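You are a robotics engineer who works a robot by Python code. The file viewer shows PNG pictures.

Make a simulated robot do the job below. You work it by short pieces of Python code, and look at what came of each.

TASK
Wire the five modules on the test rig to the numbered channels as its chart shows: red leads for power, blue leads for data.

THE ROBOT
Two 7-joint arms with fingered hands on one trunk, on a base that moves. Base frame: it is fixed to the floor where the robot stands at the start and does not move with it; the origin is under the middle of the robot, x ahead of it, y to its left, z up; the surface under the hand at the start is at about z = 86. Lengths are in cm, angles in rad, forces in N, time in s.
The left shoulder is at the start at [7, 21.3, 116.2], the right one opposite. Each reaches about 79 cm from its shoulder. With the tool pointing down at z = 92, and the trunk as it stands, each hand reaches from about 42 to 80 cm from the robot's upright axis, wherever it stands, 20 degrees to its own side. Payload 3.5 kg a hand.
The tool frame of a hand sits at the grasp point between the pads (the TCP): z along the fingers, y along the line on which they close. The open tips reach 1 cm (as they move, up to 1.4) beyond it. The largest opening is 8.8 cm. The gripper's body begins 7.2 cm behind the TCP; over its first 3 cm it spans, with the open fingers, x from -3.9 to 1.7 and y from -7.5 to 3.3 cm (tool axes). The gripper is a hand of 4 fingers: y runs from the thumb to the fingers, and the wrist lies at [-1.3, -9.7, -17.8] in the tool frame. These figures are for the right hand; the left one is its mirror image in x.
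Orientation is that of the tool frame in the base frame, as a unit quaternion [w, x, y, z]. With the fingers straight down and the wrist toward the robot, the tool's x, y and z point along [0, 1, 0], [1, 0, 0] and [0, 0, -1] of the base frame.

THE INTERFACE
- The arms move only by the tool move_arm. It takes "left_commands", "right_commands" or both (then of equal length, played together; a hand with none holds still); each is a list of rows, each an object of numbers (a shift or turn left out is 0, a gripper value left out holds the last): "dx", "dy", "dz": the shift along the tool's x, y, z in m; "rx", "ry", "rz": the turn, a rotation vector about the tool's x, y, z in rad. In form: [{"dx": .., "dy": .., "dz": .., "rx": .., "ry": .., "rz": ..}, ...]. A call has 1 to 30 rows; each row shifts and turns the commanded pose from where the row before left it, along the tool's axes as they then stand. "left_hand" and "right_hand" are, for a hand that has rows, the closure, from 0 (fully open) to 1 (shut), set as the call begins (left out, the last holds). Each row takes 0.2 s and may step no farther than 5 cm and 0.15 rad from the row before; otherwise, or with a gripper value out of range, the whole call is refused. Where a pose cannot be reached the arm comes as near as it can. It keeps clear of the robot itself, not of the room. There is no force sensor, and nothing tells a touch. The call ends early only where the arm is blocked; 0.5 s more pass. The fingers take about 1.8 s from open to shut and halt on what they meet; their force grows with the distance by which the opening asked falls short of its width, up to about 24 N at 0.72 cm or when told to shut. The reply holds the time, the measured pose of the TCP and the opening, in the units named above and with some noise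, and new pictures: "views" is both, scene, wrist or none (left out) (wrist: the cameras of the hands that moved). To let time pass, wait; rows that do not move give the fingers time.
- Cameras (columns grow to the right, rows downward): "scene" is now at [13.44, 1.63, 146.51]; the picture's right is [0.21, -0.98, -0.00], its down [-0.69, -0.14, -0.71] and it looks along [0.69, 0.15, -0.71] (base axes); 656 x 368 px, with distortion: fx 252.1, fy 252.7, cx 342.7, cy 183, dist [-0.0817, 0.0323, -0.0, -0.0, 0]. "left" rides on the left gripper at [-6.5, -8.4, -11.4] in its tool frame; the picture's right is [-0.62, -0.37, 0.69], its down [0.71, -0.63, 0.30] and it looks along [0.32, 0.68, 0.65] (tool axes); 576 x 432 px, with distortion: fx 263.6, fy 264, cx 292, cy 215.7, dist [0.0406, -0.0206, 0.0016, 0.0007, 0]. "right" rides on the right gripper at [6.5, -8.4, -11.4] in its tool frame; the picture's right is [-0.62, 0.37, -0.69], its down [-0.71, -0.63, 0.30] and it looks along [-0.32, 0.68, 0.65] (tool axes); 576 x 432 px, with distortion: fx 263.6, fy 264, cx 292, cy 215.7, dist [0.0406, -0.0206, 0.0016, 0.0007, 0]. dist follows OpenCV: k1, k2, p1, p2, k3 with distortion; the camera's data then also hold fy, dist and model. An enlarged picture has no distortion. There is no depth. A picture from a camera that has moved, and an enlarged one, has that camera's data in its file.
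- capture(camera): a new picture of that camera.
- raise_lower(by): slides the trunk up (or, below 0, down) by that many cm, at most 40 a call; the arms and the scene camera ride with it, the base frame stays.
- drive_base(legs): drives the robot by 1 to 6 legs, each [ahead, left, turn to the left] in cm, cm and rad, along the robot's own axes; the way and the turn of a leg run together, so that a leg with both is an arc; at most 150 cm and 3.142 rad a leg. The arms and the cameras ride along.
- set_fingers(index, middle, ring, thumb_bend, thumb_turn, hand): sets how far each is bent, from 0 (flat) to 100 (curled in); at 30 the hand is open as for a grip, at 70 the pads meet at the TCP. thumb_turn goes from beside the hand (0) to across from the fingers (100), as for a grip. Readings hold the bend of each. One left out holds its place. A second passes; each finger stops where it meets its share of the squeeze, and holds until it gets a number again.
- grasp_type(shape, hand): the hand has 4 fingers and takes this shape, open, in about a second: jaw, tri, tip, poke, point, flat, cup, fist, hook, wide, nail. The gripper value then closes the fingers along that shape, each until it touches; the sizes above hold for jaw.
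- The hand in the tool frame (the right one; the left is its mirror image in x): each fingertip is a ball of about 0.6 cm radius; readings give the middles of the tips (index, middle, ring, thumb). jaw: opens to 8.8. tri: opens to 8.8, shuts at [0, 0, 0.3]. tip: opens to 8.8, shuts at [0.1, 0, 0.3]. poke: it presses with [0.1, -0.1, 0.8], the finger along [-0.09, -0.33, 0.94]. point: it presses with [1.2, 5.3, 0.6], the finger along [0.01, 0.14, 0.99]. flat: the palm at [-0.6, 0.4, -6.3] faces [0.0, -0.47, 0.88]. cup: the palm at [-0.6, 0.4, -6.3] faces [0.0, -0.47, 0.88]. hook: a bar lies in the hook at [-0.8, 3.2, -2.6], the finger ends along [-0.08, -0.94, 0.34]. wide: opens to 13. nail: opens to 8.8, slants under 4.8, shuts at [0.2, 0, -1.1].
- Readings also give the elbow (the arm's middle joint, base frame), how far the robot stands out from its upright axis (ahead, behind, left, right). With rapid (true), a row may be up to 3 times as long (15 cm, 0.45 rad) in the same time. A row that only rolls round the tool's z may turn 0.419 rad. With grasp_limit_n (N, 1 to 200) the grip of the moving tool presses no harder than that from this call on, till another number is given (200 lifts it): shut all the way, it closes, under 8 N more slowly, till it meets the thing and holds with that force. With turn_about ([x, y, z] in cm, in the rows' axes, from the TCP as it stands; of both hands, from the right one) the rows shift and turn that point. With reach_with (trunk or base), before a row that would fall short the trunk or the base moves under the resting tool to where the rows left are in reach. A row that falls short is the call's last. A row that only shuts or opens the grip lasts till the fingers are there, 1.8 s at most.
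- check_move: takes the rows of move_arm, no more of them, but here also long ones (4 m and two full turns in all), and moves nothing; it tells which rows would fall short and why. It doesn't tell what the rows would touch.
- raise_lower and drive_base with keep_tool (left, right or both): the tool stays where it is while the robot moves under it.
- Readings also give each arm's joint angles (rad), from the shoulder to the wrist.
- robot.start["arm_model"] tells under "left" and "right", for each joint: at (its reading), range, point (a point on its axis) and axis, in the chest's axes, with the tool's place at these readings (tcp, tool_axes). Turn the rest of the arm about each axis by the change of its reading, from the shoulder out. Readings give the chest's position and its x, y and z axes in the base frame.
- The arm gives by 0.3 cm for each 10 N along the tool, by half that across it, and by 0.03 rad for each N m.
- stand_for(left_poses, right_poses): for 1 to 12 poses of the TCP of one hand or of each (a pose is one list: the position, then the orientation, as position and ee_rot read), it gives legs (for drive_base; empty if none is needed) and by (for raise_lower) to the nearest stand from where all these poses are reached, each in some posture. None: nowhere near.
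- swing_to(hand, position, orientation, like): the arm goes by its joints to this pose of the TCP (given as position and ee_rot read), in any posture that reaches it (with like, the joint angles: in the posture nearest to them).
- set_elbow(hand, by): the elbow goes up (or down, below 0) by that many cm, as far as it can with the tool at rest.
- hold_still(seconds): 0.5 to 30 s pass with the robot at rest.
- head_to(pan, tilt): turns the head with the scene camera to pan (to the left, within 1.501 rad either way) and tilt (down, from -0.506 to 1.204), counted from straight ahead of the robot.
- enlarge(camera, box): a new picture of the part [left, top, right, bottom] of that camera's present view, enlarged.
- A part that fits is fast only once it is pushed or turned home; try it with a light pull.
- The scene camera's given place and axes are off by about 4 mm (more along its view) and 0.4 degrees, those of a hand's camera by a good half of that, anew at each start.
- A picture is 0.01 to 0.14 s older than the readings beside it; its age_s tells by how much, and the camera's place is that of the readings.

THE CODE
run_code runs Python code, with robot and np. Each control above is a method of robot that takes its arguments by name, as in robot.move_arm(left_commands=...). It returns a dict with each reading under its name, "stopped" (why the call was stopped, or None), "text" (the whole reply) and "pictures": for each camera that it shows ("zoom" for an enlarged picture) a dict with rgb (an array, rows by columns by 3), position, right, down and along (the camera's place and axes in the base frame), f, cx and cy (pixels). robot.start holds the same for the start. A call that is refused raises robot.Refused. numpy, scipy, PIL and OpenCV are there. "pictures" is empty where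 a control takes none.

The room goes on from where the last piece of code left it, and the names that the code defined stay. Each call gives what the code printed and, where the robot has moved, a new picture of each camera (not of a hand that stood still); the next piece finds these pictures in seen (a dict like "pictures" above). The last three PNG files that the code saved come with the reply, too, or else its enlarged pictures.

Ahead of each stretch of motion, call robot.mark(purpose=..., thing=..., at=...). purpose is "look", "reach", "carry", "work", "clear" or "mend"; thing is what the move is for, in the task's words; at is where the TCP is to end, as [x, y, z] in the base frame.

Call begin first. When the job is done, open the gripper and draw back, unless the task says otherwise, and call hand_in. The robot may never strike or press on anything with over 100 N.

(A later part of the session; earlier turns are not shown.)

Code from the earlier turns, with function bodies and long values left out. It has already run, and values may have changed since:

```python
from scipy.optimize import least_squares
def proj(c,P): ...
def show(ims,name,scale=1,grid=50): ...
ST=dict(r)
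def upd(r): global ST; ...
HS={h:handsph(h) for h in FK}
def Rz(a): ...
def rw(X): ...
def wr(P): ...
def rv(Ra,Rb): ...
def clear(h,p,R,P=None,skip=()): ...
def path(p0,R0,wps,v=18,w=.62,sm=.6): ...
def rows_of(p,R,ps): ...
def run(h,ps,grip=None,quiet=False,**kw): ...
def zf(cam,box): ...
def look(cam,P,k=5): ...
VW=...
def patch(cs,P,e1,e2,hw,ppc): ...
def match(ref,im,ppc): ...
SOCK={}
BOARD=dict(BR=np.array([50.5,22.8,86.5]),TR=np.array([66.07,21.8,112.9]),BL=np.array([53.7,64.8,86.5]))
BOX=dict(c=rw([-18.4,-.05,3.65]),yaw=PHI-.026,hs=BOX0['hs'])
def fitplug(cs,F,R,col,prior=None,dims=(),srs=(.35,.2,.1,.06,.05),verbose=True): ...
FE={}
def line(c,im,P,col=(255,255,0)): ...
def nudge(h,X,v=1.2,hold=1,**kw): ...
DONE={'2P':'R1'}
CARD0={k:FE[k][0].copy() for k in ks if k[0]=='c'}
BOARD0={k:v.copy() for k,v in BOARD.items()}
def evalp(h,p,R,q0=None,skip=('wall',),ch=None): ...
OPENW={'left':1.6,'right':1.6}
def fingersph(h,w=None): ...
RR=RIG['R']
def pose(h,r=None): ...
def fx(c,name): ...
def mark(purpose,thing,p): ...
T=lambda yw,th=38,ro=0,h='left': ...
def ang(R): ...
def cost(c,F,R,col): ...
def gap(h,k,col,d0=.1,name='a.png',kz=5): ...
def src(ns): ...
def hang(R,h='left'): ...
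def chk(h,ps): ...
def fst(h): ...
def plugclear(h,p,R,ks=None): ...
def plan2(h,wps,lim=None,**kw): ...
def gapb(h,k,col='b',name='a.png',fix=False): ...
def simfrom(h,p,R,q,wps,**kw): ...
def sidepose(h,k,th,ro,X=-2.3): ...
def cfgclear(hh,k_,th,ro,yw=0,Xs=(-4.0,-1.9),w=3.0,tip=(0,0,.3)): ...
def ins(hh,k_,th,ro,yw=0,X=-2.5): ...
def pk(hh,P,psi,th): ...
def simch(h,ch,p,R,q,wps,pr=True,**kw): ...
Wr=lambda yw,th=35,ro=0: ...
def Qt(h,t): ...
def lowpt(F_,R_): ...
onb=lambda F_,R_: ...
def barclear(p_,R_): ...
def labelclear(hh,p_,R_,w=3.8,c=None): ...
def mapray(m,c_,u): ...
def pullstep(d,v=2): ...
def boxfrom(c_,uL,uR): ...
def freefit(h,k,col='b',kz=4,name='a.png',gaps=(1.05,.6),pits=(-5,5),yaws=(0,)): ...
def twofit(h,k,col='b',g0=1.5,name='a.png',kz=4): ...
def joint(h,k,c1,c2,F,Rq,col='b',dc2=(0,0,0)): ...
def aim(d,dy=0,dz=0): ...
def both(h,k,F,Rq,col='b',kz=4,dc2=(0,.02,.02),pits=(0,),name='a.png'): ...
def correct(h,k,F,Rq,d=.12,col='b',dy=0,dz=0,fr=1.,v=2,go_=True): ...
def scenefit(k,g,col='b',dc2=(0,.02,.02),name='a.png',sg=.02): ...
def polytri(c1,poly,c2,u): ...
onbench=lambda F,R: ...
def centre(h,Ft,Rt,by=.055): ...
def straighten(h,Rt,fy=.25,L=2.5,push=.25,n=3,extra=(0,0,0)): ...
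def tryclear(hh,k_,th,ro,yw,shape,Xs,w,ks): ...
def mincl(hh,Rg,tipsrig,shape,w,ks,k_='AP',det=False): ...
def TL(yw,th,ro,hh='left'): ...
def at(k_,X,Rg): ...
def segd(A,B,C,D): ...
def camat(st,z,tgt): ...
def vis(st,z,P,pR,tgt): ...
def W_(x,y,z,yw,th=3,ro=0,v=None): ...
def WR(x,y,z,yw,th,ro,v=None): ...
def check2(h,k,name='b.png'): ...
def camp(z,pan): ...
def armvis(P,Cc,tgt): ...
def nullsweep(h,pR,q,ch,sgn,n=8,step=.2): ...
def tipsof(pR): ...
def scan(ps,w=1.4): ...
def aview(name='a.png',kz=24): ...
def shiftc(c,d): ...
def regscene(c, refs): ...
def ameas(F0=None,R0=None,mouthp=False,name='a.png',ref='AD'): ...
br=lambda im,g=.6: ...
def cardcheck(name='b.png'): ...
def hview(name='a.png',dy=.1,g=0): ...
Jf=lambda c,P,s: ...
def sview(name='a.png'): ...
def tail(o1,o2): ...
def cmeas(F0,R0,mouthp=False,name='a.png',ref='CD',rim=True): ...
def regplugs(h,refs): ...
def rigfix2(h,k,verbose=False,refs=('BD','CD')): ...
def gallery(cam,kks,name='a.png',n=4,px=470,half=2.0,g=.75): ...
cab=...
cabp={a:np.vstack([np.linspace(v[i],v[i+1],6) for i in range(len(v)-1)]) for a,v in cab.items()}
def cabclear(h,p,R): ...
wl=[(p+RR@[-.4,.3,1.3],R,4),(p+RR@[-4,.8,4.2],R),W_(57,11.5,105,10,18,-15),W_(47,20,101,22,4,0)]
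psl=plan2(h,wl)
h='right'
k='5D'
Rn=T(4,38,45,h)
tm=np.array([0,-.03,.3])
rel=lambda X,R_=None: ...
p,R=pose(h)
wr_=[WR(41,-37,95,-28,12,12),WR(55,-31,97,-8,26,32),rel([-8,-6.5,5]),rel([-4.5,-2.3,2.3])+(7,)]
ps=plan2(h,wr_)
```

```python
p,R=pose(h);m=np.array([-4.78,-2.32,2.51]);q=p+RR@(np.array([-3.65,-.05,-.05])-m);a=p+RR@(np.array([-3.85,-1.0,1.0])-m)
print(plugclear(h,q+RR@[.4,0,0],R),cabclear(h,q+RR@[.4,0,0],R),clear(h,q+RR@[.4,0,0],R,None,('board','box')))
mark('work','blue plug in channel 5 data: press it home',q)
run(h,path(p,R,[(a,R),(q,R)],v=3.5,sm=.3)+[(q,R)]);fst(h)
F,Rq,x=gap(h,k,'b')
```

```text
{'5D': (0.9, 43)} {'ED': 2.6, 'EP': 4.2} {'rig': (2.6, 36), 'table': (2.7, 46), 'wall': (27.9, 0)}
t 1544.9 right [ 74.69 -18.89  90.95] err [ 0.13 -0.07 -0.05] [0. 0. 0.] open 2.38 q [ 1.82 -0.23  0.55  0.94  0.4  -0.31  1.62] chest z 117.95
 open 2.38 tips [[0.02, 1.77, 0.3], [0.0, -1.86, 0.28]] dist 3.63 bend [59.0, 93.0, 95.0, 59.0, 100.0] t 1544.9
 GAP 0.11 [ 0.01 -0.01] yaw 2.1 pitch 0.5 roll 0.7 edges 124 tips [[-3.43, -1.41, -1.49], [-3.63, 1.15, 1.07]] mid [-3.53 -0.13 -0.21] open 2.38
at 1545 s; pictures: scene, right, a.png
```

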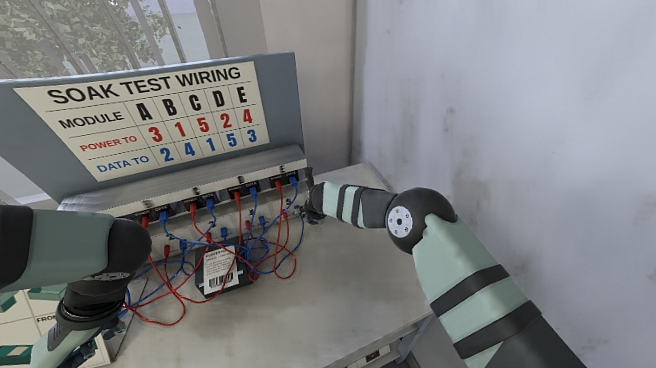

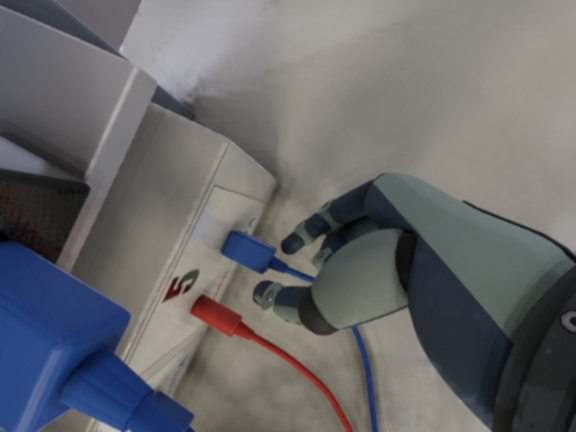

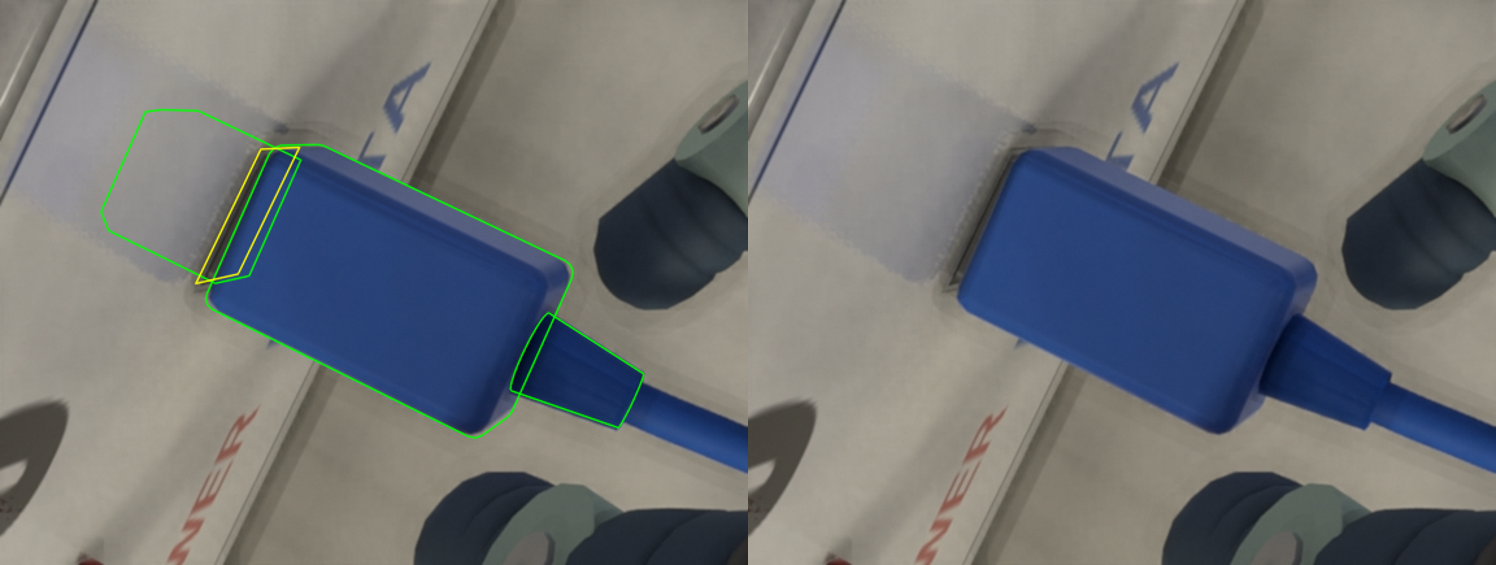

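```python
p,R=pose(h);q=p+RR@[-.12,.07,.17]
run(h,[(q,R)]*2);p,R=pose(h);run(h,[(p,R)]*4,grip=.97,grasp_limit_n=14);fst(h)
F,Rq,tp=gapb(h,k,'b',fix=True)
```

```text
t 1545.7 right [ 74.69 -18.65  91.02] err [ 0.13  0.18 -0.1 ] [0. 0. 0.] open 2.38 q [ 1.83 -0.23  0.56  0.96  0.4  -0.31  1.62] chest z 117.95
t 1548.0 right [ 74.48 -18.69  90.99] err [-0.21 -0.04 -0.03] [-0.2 -0.2  0.1] open 0.3 q [ 1.83 -0.23  0.56  0.96  0.4  -0.31  1.62] chest z 117.95
 open 0.3 tips [[0.29, 0.23, 0.25], [-0.24, -0.59, 0.17]] dist 0.98 bend [71.0, 100.0, 100.0, 68.0, 100.0] t 1548.0
 GAP 0.05 [ 0.02 -0.06] yaw 3.7 pitch -4.3 roll -0.1 edges 129 tips [[-3.62, -0.23, -0.29], [-4.13, 0.5, 0.1]] mid [-3.88  0.13 -0.09] open 0.3 hand yaw 4 th 38 roll -45 camX -5.4
at 1548 s; pictures: scene, right, a.png
```

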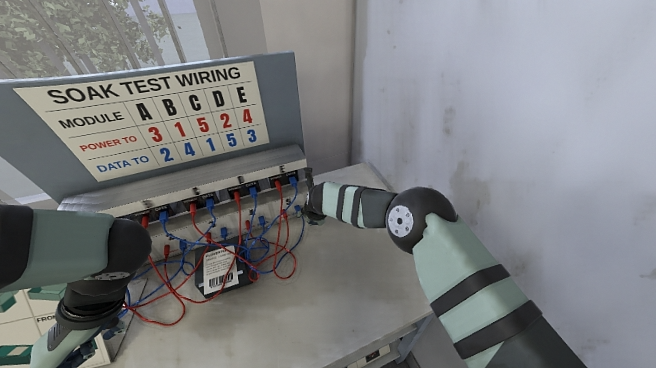

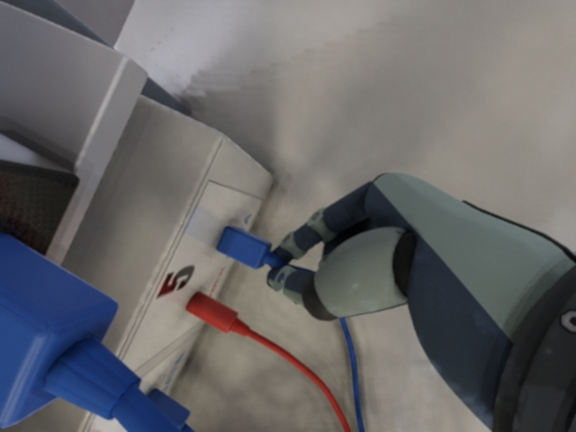

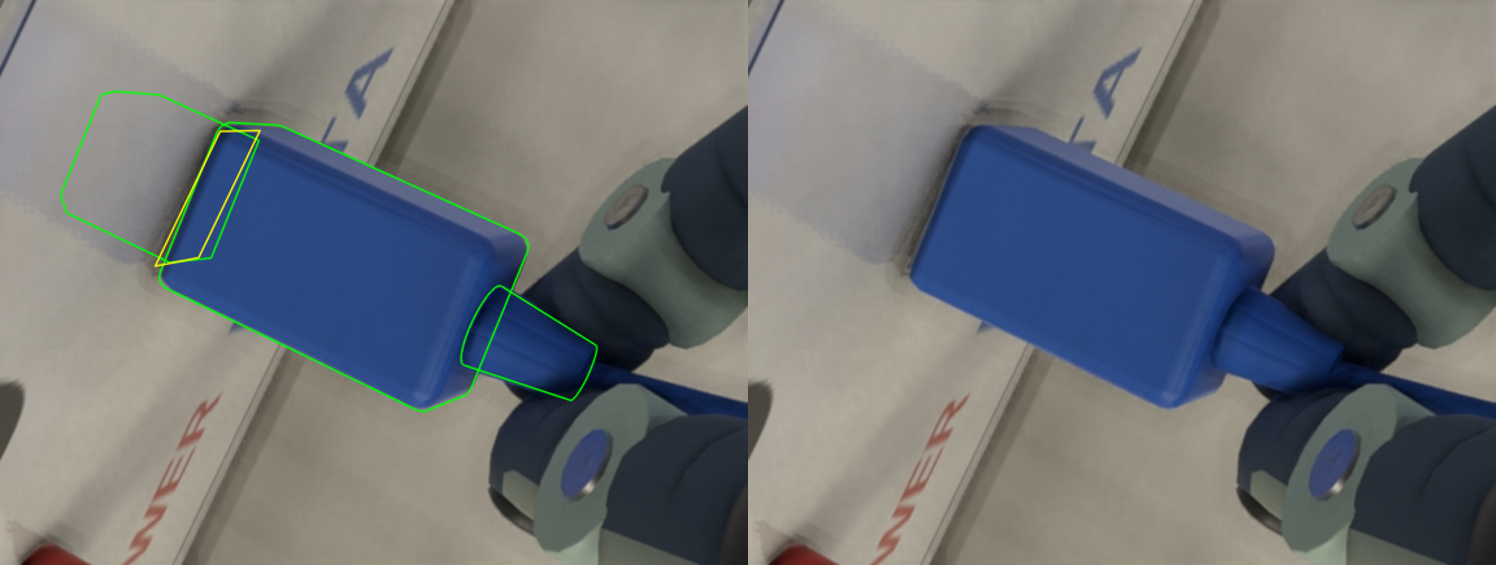

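```python
p,R=pose(h);q=p+RR@[.3,-.16,.14]
run(h,[(p,R)]*2+[(q,R)]*2,grip=.86,grasp_limit_n=12);fst(h)
p,R=pose(h);run(h,[(p,R)]*3,grip=.95,grasp_limit_n=12);fst(h)
F,Rq,tp=gapb(h,k,'b',fix=True)
```

```text
t 1549.6 right [ 74.9  -18.84  91.05] err [ 0.11 -0.02 -0.08] [ 0.2  0.  -0.2] open 1.27 q [ 1.82 -0.24  0.55  0.93  0.4  -0.33  1.61] chest z 117.95
 open 1.27 tips [[0.02, 1.16, 0.39], [0.01, -1.3, 0.19]] dist 2.47 bend [63.0, 93.0, 95.0, 64.0, 100.0] t 1549.6
t 1550.7 right [ 74.91 -18.83  91.09] err [0.01 0.01 0.04] [-0.   0.1  0.1] open 0.87 q [ 1.82 -0.24  0.55  0.93  0.4  -0.33  1.61] chest z 117.95
 open 0.87 tips [[0.13, 0.84, 0.32], [0.01, -0.8, 0.17]] dist 1.65 bend [69.0, 98.0, 100.0, 66.0, 100.0] t 1550.7
 GAP 0.09 [ 0.01 -0.02] yaw 3.9 pitch -3.6 roll 0.7 edges 113 tips [[-3.06, -0.63, -0.69], [-3.32, 0.49, 0.5]] mid [-3.19 -0.07 -0.09] open 0.87 hand yaw 4 th 38 roll -45 camX -5.0
at 1551 s; pictures: scene, right, a.png
```

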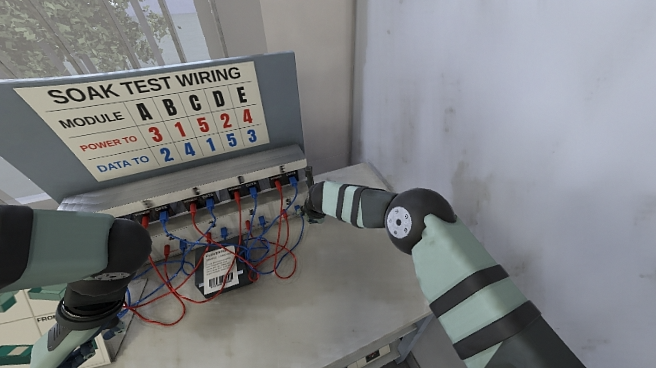

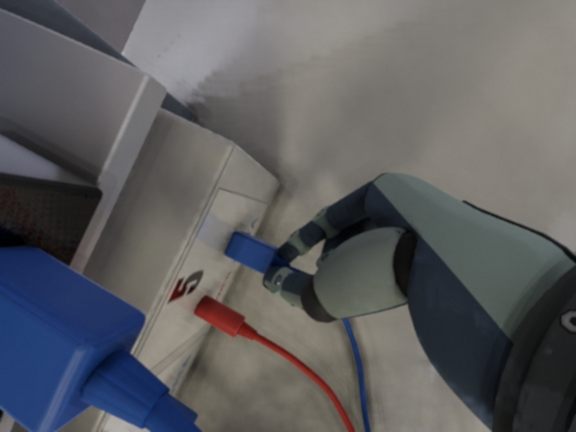

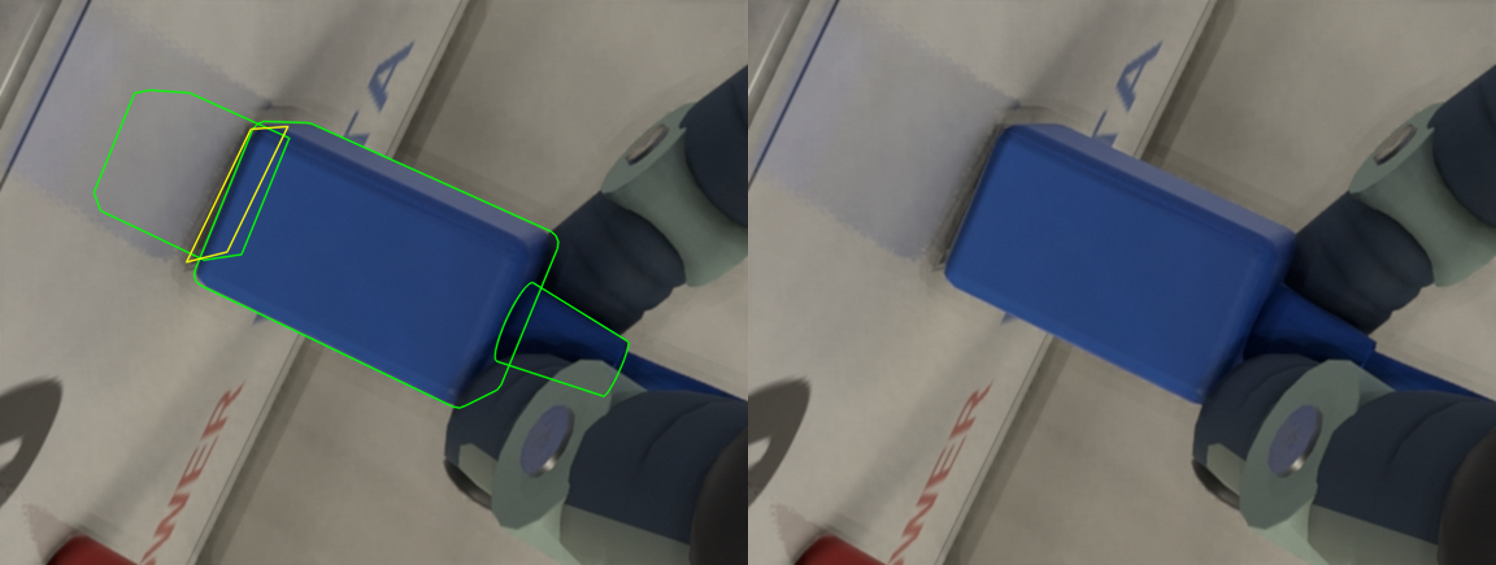

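```python
nudge(h,[.3,.24,-.18],v=.7,hold=2);fst(h)
F,Rq,tp=gapb(h,k,'b',fix=True)
```

```text
t 1552.6 right [ 75.   -18.74  91.08] err [-0.18 -0.18  0.17] [-0.2  0.1  0.2] open 0.45 q [ 1.81 -0.25  0.55  0.9   0.4  -0.34  1.61] chest z 117.9
 open 0.45 tips [[0.12, 0.73, 0.33], [-0.03, -0.71, 0.18]] dist 1.46 bend [69.0, 100.0, 100.0, 68.0, 100.0] t 1552.6
 GAP 0.05 [ 0.02 -0.09] yaw 3.4 pitch -0.5 roll -0.0 edges 114 tips [[-2.97, -0.57, -0.52], [-3.24, 0.41, 0.52]] mid [-3.11 -0.08  0.  ] open 0.45 hand yaw 4 th 38 roll -45 camX -4.8
at 1553 s; pictures: scene, right, a.png
```

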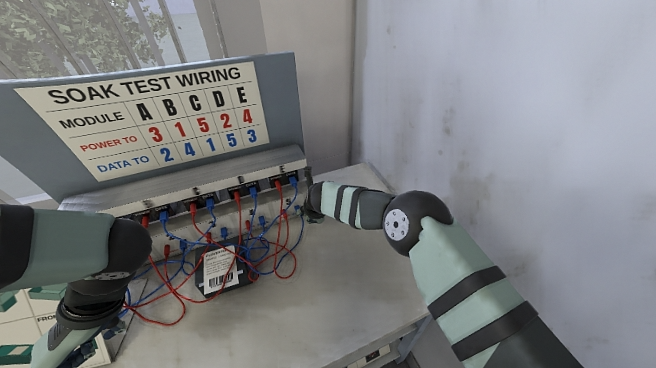

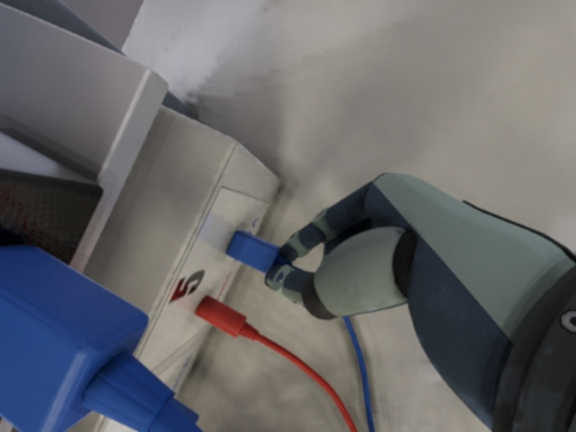

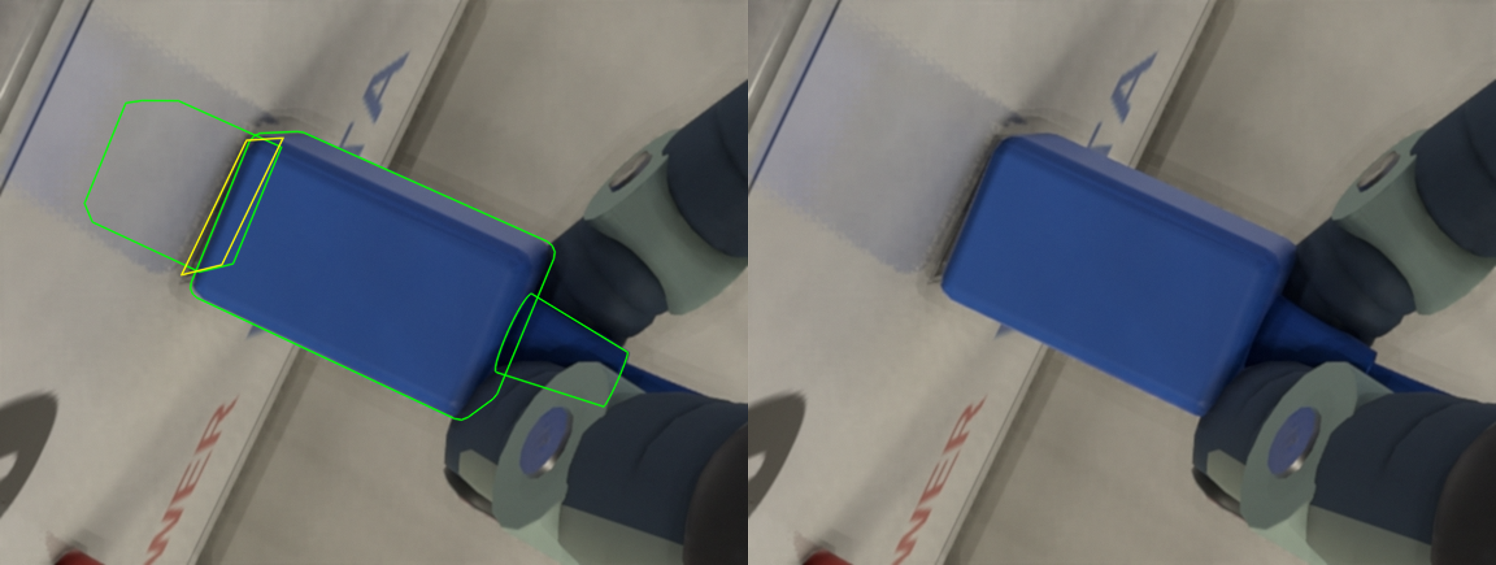

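```python
nudge(h,[.15,.27,-.02],v=.7,hold=2);fst(h)
F,Rq,tp=gapb(h,k,'b',fix=True)
```

```text
t 1554.3 right [ 75.02 -18.39  90.89] err [-0.1   0.07 -0.17] [ 0.1 -0.2 -0.2] open 0.74 q [ 1.8  -0.26  0.54  0.88  0.4  -0.35  1.61] chest z 117.89
 open 0.74 tips [[0.12, 0.73, 0.33], [-0.28, -0.85, 0.17]] dist 1.64 bend [69.0, 94.0, 96.0, 67.0, 100.0] t 1554.3
 GAP 0.04 [ 0.08 -0.08] yaw -0.5 pitch 0.2 roll -0.0 edges 116 tips [[-2.85, -0.17, -0.88], [-3.35, 1.0, 0.15]] mid [-3.1   0.41 -0.37] open 0.74 hand yaw 4 th 38 roll -45 camX -4.7
at 1554 s; pictures: scene, a.png
```

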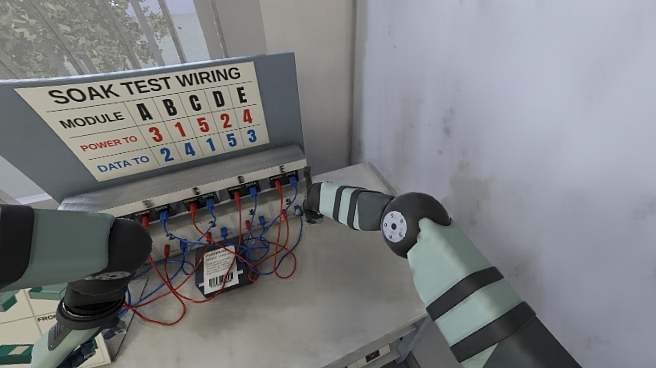

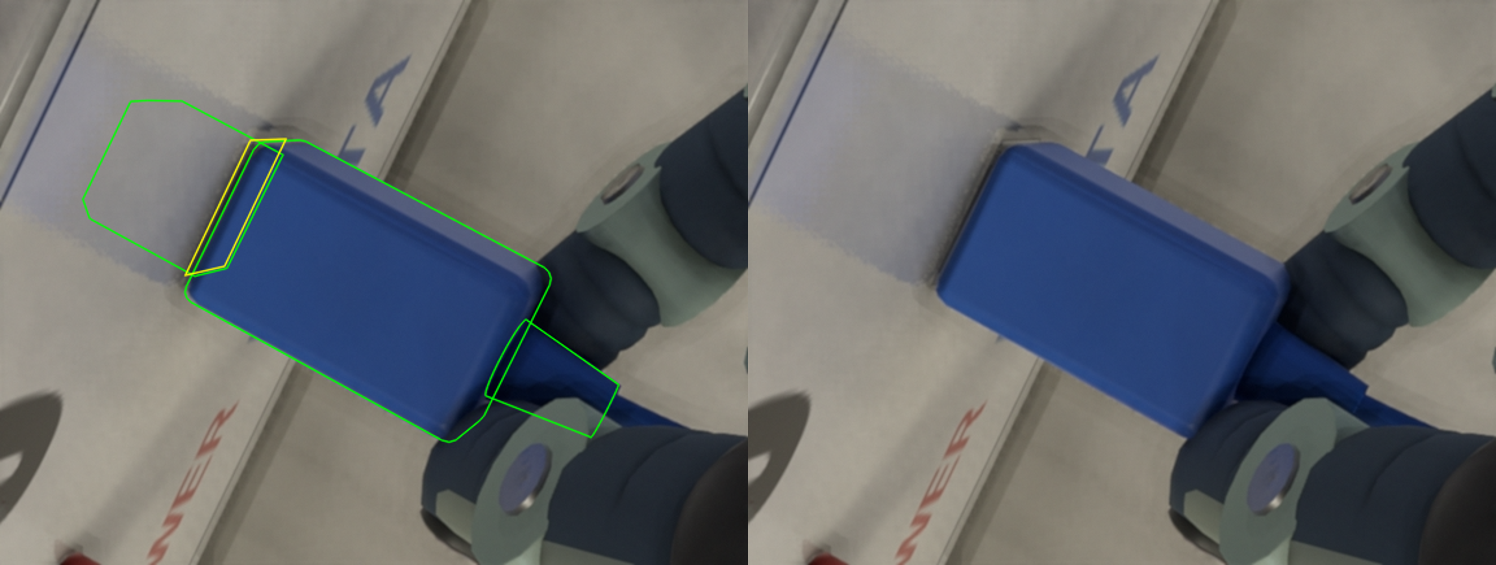

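```python
p,R=pose(h);a=p+RR@[-.3,-.3,.3];b_=a+RR@[-.85,0,.03]
mark('work','light pull on the blue plug in channel 5 data',b_)
run(h,path(p,R,[(a,R),(b_,R)],v=1.6,sm=.2)+[(b_,R)]);fst(h)
F,Rq,tp=gapb(h,k,'b',fix=True)
```

```text
t 1556.6 right [ 74.1  -18.67  91.36] err [0.19 0.13 0.14] [ 0.   0.1 -0. ] open 0.26 q [ 1.85 -0.22  0.57  1.    0.41 -0.29  1.62] chest z 117.93
 open 0.26 tips [[0.17, 0.81, 0.41], [0.01, -0.82, 0.16]] dist 1.66 bend [66.0, 94.0, 96.0, 68.0, 100.0] t 1556.6
 GAP -0.02 [ 0.07 -0.13] yaw 0.5 pitch -2.7 roll 0.3 edges 124 tips [[-3.78, -0.38, -0.4], [-4.14, 0.69, 0.82]] mid [-3.96  0.15  0.21] open 0.26 hand yaw 4 th 38 roll -45 camX -5.7
at 1557 s; pictures: scene, right, a.png
```

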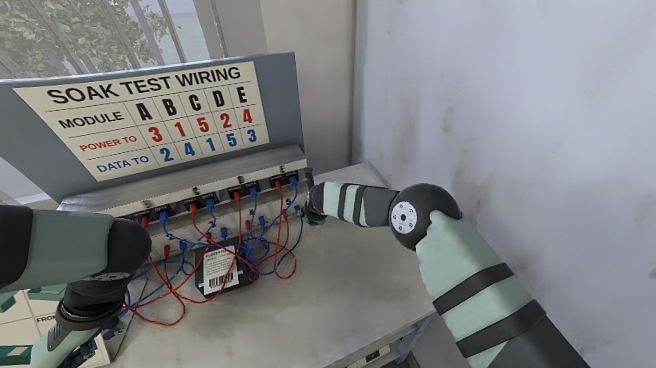

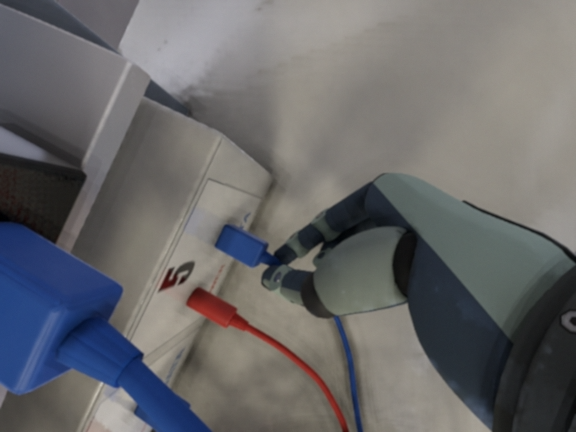

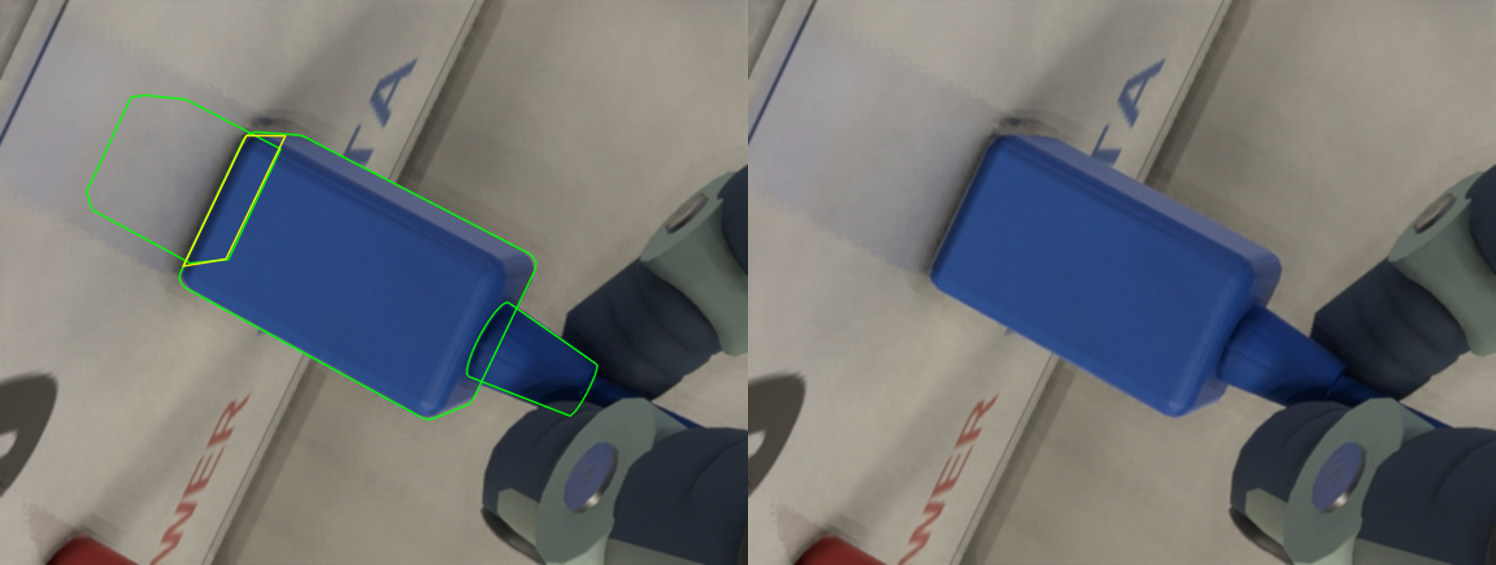

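```python
p,R=pose(h);OPENW[h]=2.4
wr_=[(p+RR@[-.4,-1.8,1.8],R,5),(p+RR@[-4,-6,5],R),WR(56,-31,99,-8,26,30),WR(44,-35,99,-25,10,10)]
ps=plan2(h,wr_)
if plan2.ok:
    mark('clear','blue plug in channel 5 data',ps[-1][0])
    run(h,[(p,R)]*3+ps,grip=.72)
gallery('scene',['3D','4D','5D','5P'],n=4)
for kk in ('3D','4D','5D'):
    c=look('scene',[rw(SOCK[kk]+[-1.5,0,0])],24);S1=rw(SOCK[kk])
    Fa,Ra,_=fitplug([c],S1,RR,'b',prior=lambda F,R:np.r_[(F-S1)[2]/.005,rv(RR,R)/.02],srs=(.2,.1,.06,.04),verbose=False);print(kk,((Fa-S1)@RR).round(2),ang(Ra),round(cost(c,Fa,Ra,'b')))
```

```text
sim rows 16 err 0.00 margin 0.19 q [ 2.42  0.05  0.79  2.11  1.13 -0.51  1.95] elbow [ 31. -37. 139.] {'rig': (3.5, 36, 0), 'board': (44.4, 22, 0), 'table': (3.1, 46, 0), 'wall': (11.2, 53, 9), 'box': (15.1, 43, 0)} 
check: every row is in reach 
t 1562.5 right [ 44.15 -35.07  99.04] err [ 0.15 -0.07  0.04] [ 0.  -0.3  0.1] open 2.15 q [ 2.55 -0.07  0.63  2.13  0.88 -0.56  2.  ] chest z 117.87
3D [ 0.01  0.04 -0.  ] yaw 0.8 pitch -0.2 roll 0.4 91
4D [ 0.01  0.06 -0.  ] yaw -0.8 pitch -0.3 roll -0.2 91
5D [ 0.03  0.02 -0.  ] yaw -0.2 pitch -1.6 roll 0.1 82
at 1562 s; pictures: scene, right, a.png
```

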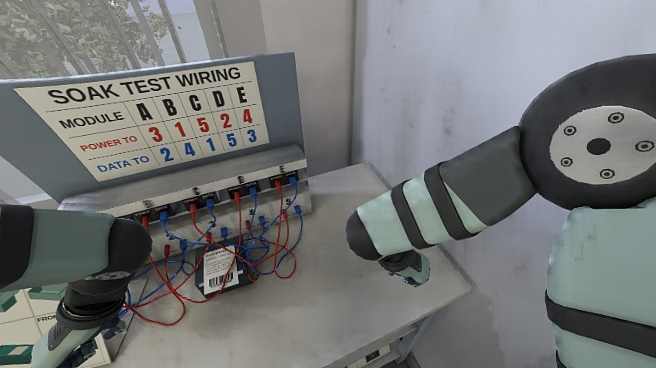

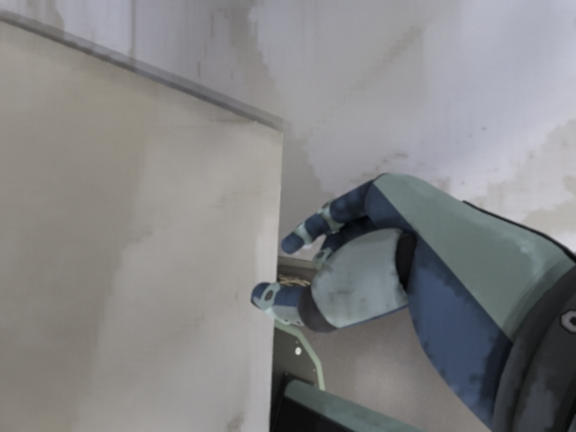

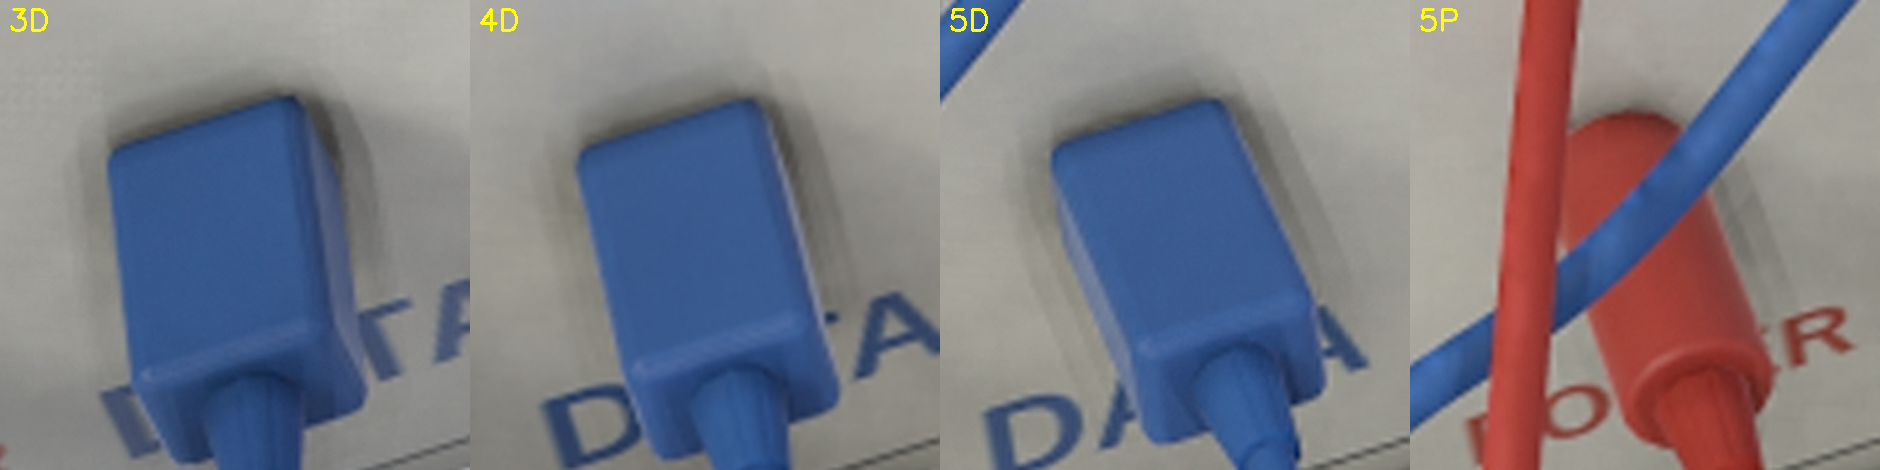

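```python
c=zf('scene',[130,170,320,335]);show([c['rgb']],'a.png',scale=3.2,grid=0)
c=look('left',[BOARD['BR']+[2,3,3]],2.5);im=c['rgb'].copy();line(c,im,np.linspace(BOARD['TR'],BOARD['BR'],20));line(c,im,np.linspace(BOARD['BL'],BOARD['BR'],20))
line(c,im,np.linspace(BOARD0['BL'],BOARD0['BR'],20),(0,255,255));show([im],'b.png',scale=1.8,grid=0)
print({k_:(BOARD[k_]-BOARD0[k_]).round(2).tolist() for k_ in BOARD});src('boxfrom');print(BOX, sorted(DONE))
```

```text
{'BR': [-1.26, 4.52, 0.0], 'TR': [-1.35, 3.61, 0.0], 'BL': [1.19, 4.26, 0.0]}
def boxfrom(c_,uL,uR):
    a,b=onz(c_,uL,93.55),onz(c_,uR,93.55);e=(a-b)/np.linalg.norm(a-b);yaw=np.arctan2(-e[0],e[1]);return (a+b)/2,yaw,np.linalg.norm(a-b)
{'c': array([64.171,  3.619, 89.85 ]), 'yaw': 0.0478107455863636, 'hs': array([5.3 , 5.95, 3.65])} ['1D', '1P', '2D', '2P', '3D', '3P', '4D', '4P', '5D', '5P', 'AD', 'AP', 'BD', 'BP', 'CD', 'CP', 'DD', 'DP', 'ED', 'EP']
at 1562 s; pictures: b.png
```

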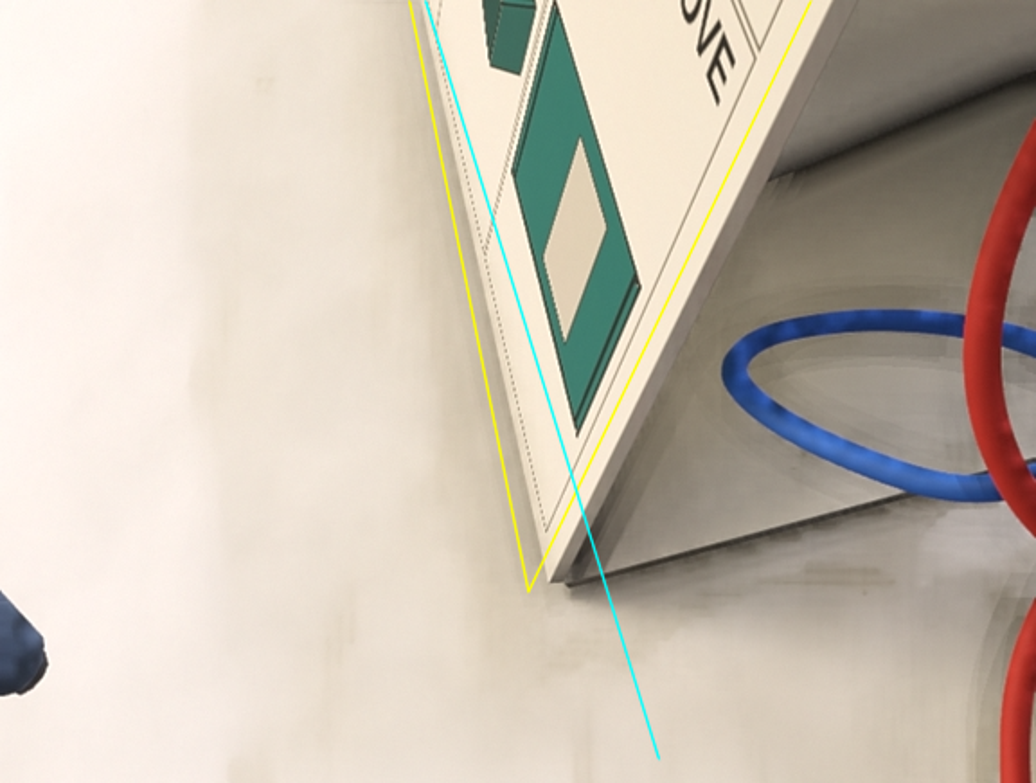

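```python
c=zf('scene',[130,170,320,335]);show([c['rgb']],'c.png',scale=1.9,grid=0)
ref=[fx(c_,'scene') for c_ in VW[11][1]];Cc=np.mean([BOARD0['BR'],BOARD0['BL']],0)
def rigid(x,P): return (P-Cc)@Rz(x[2]).T+Cc+[x[0],x[1],0]
x0=least_squares(lambda x:np.concatenate([rigid(x,BOARD0[a])-BOARD[a] for a in BOARD]),np.zeros(3)).x;print('model shift',x0.round(3))
for cam in ('left','scene'):
    c0=fx(robot.capture(camera=cam)['pictures'][cam],cam)
    for kk,P in CARD0.items():
        Pn=rigid(x0,P);u=proj(c0,[Pn])[0];W_px,H_px=(576,432) if cam=='left' else (656,368)
        if not(10<u[0]<W_px-10 and 10<u[1]<H_px-10) or (Pn-c0['position'])@c0['along']<0: continue
        cz=look(cam,[Pn],3 if cam=='left' else 6);e1,e2=FE[kk][1],FE[kk][2];a_,b_=Rz(x0[2])@e1,Rz(x0[2])@e2
        try: d,s=match(patch(ref,P,e1,e2,1.3,12),patch([cz],Pn,a_,b_,2.5,12),12)
        except Exception as e: continue
        if s>.8: print(cam,kk,Pn.round(1),np.round(d,2),round(float(s),2))
```

```text
model shift [-0.034  4.392 -0.059]
left c11_4 [52.9 38.  89.6] [ 0.31 -0.32] 0.82
left c15_10 [56.4 41.6 94.8] [ 0.24 -0.17] 0.98
left c20_4 [54.1 47.  89.6] [ 0.23 -0.2 ] 0.9
left c3_13 [56.3 29.4 97.4] [ 0.16 -0.17] 0.97
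left c7_13 [56.8 33.4 97.4] [ 0.19 -0.16] 0.91
scene c11_19 [ 60.4  36.9 102.6] [-0.07  0.01] 0.9
scene c7_13 [56.8 33.4 97.4] [-0.08  0.  ] 0.83
scene c7_19 [ 59.8  33.  102.6] [-0.08  0.  ] 0.88
at 1562 s; pictures: c.png
```

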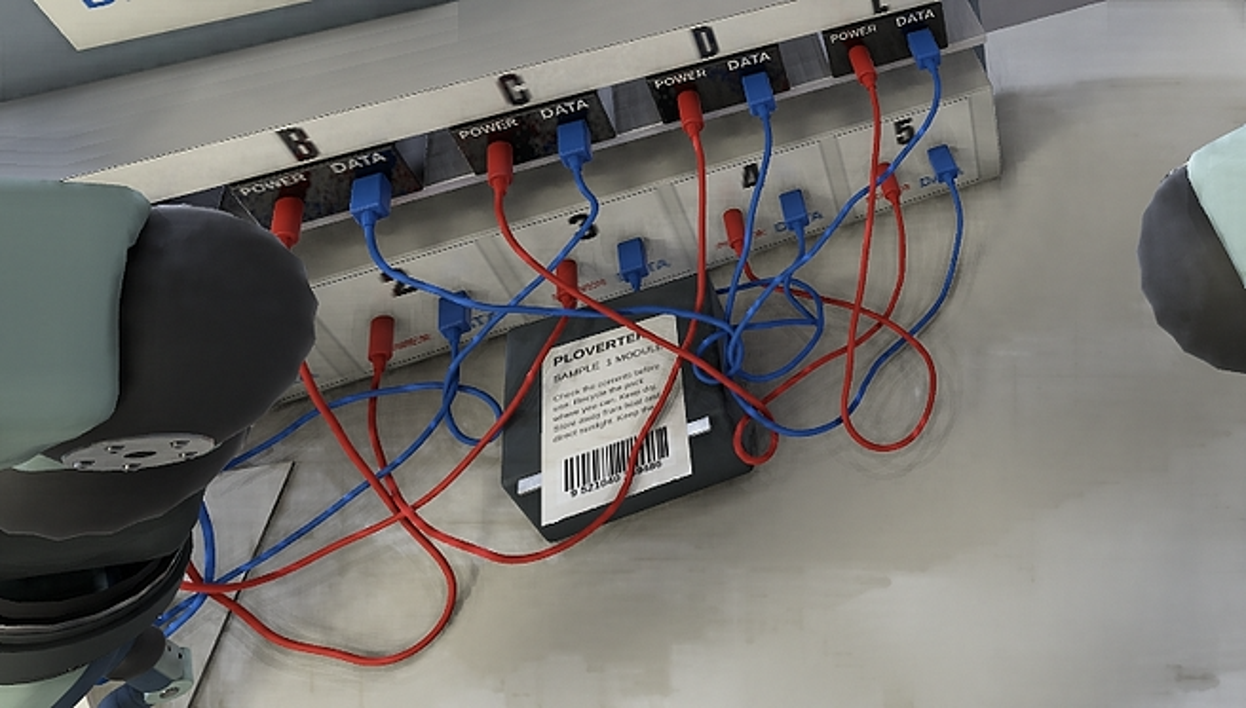

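```python
tgts={'left':np.array([-5.,6.5,0]),'right':np.array([-3.,-3.,0])};cmd={};OPENW['left']=OPENW['right']=8.8
for hh,d in tgts.items():
    p,R=pose(hh);n=7;s=(1-np.cos(np.linspace(0,np.pi,n+1)[1:]))/2;ps_=[(p+d*t,R) for t in s];cmd[hh+'_commands']=rows_of(p,R,ps_)
    print(hh,evalp(hh,*ps_[-1],skip=())[:3],chk(hh,ps_))
mark('clear','hands clear of the rig',pose('left')[0]+tgts['left'])
r=upd(robot.move_arm(**cmd,left_hand=0.0,right_hand=0.0));print(r['stopped'],pose('left')[0],pose('right')[0],ST['left_opening'],ST['right_opening'])
c=look('scene',[BOX['c']+[0,0,2]],6);im=c['rgb'].copy();hs=BOX['hs']
line(c,im,np.array([BOX['c']+Rz(BOX['yaw'])@(hs*[sx,sy,-1]) for sx,sy in((1,1),(1,-1),(-1,-1),(-1,1),(1,1))]));show([im],'d.png',scale=1.6,grid=0)
gallery('scene',['AP','AD','BP','BD','CP','CD','1P','1D','2P','2D','3P','4P'],'e.png',n=6,px=310)
```

```text
left (np.float64(0.005253497241784399), 0.04183602495119709, {'rig': (21.3, 36), 'board': (10.7, 36), 'table': (15.5, 40), 'wall': (64.9, 49), 'box': (18.3, 44)}) every row is in reach
right (np.float64(0.0019912598482469132), 0.2614502735596793, {'rig': (30.1, 36), 'board': (55.7, 49), 'table': (12.4, 40), 'wall': (13.1, 41), 'box': (34.2, 44)}) every row is in reach
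None [ 41.93  26.62 101.02] [ 41.01 -38.17  99.13] 8.08 8.0
at 1580 s; pictures: scene, right, left, d.png, e.png
```

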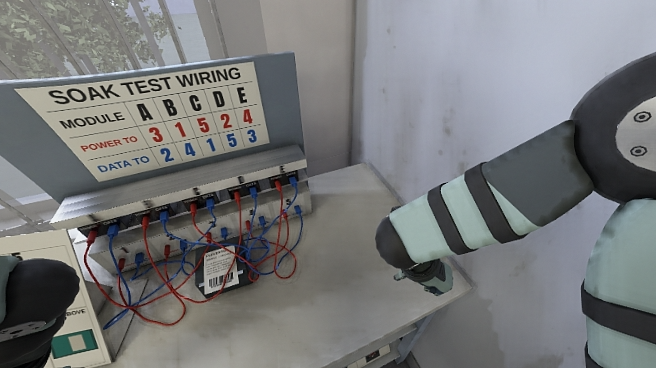

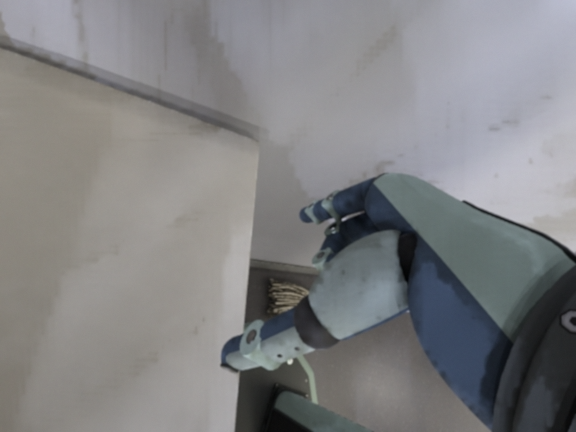

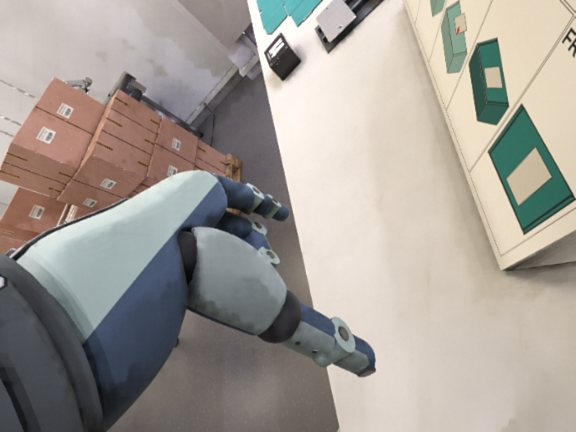

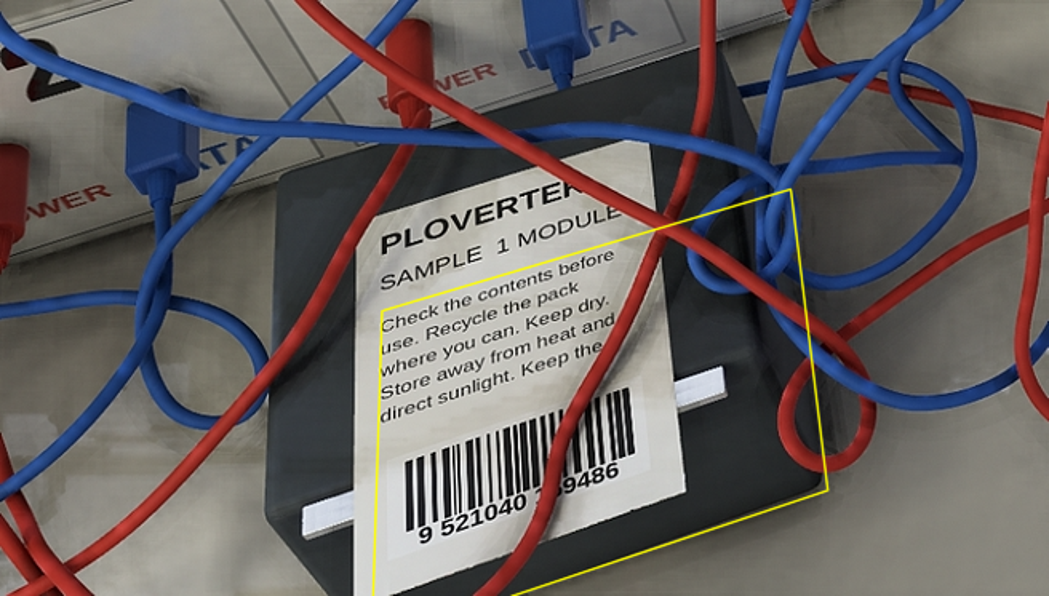

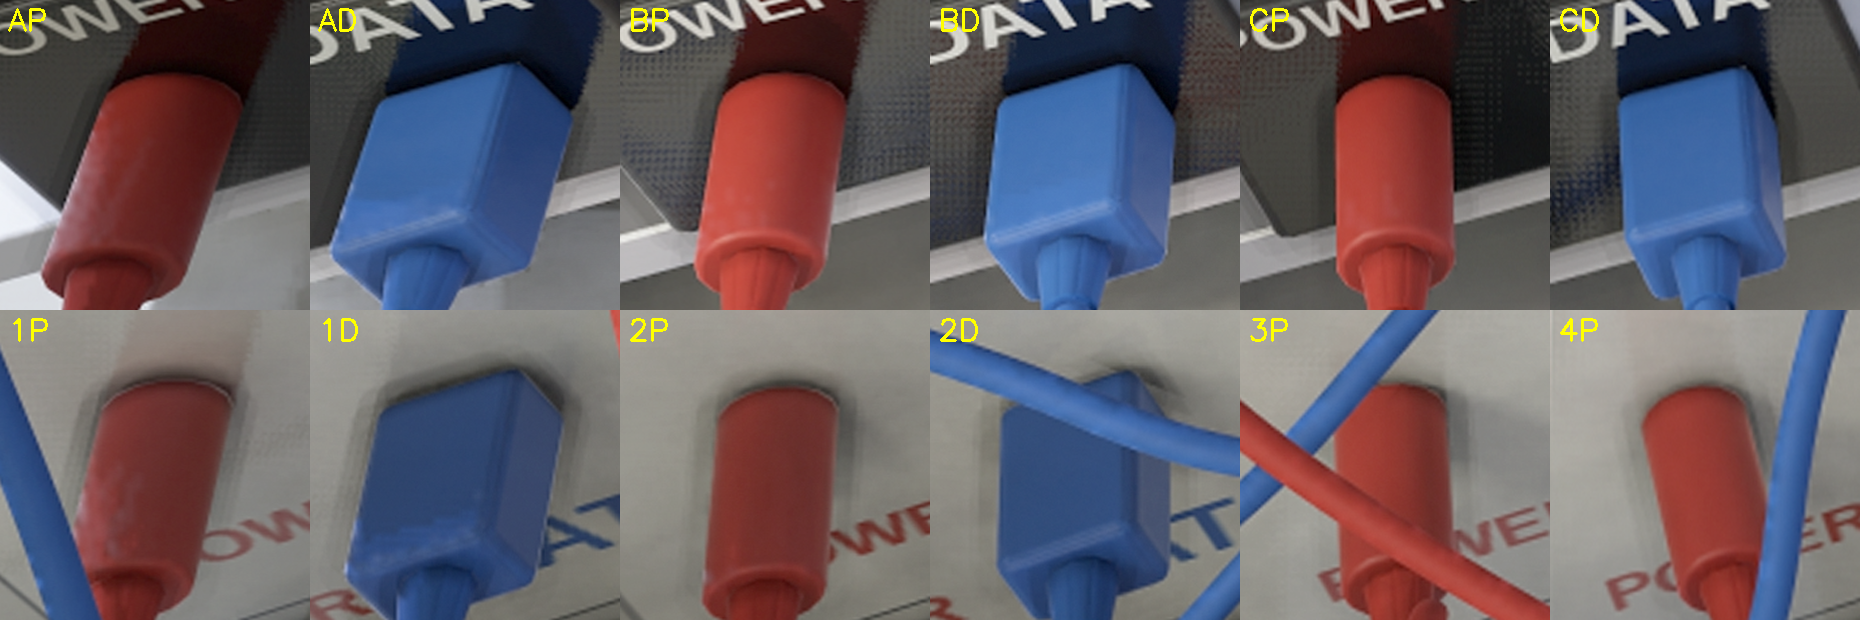

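```python
c=zf('scene',[70,195,215,340]);c2=zf('scene',[180,165,325,310]);show([c['rgb'],c2['rgb']],'f.png',scale=2.5,grid=0)
```

```text
at 1582 s; pictures: none, as the robot has not moved
```

```python
print(c['rgb'].shape);show([c['rgb'],c2['rgb']],'g.png',scale=1.4,grid=0)
```

```text
(373, 656, 3)
at 1582 s; pictures: g.png
```

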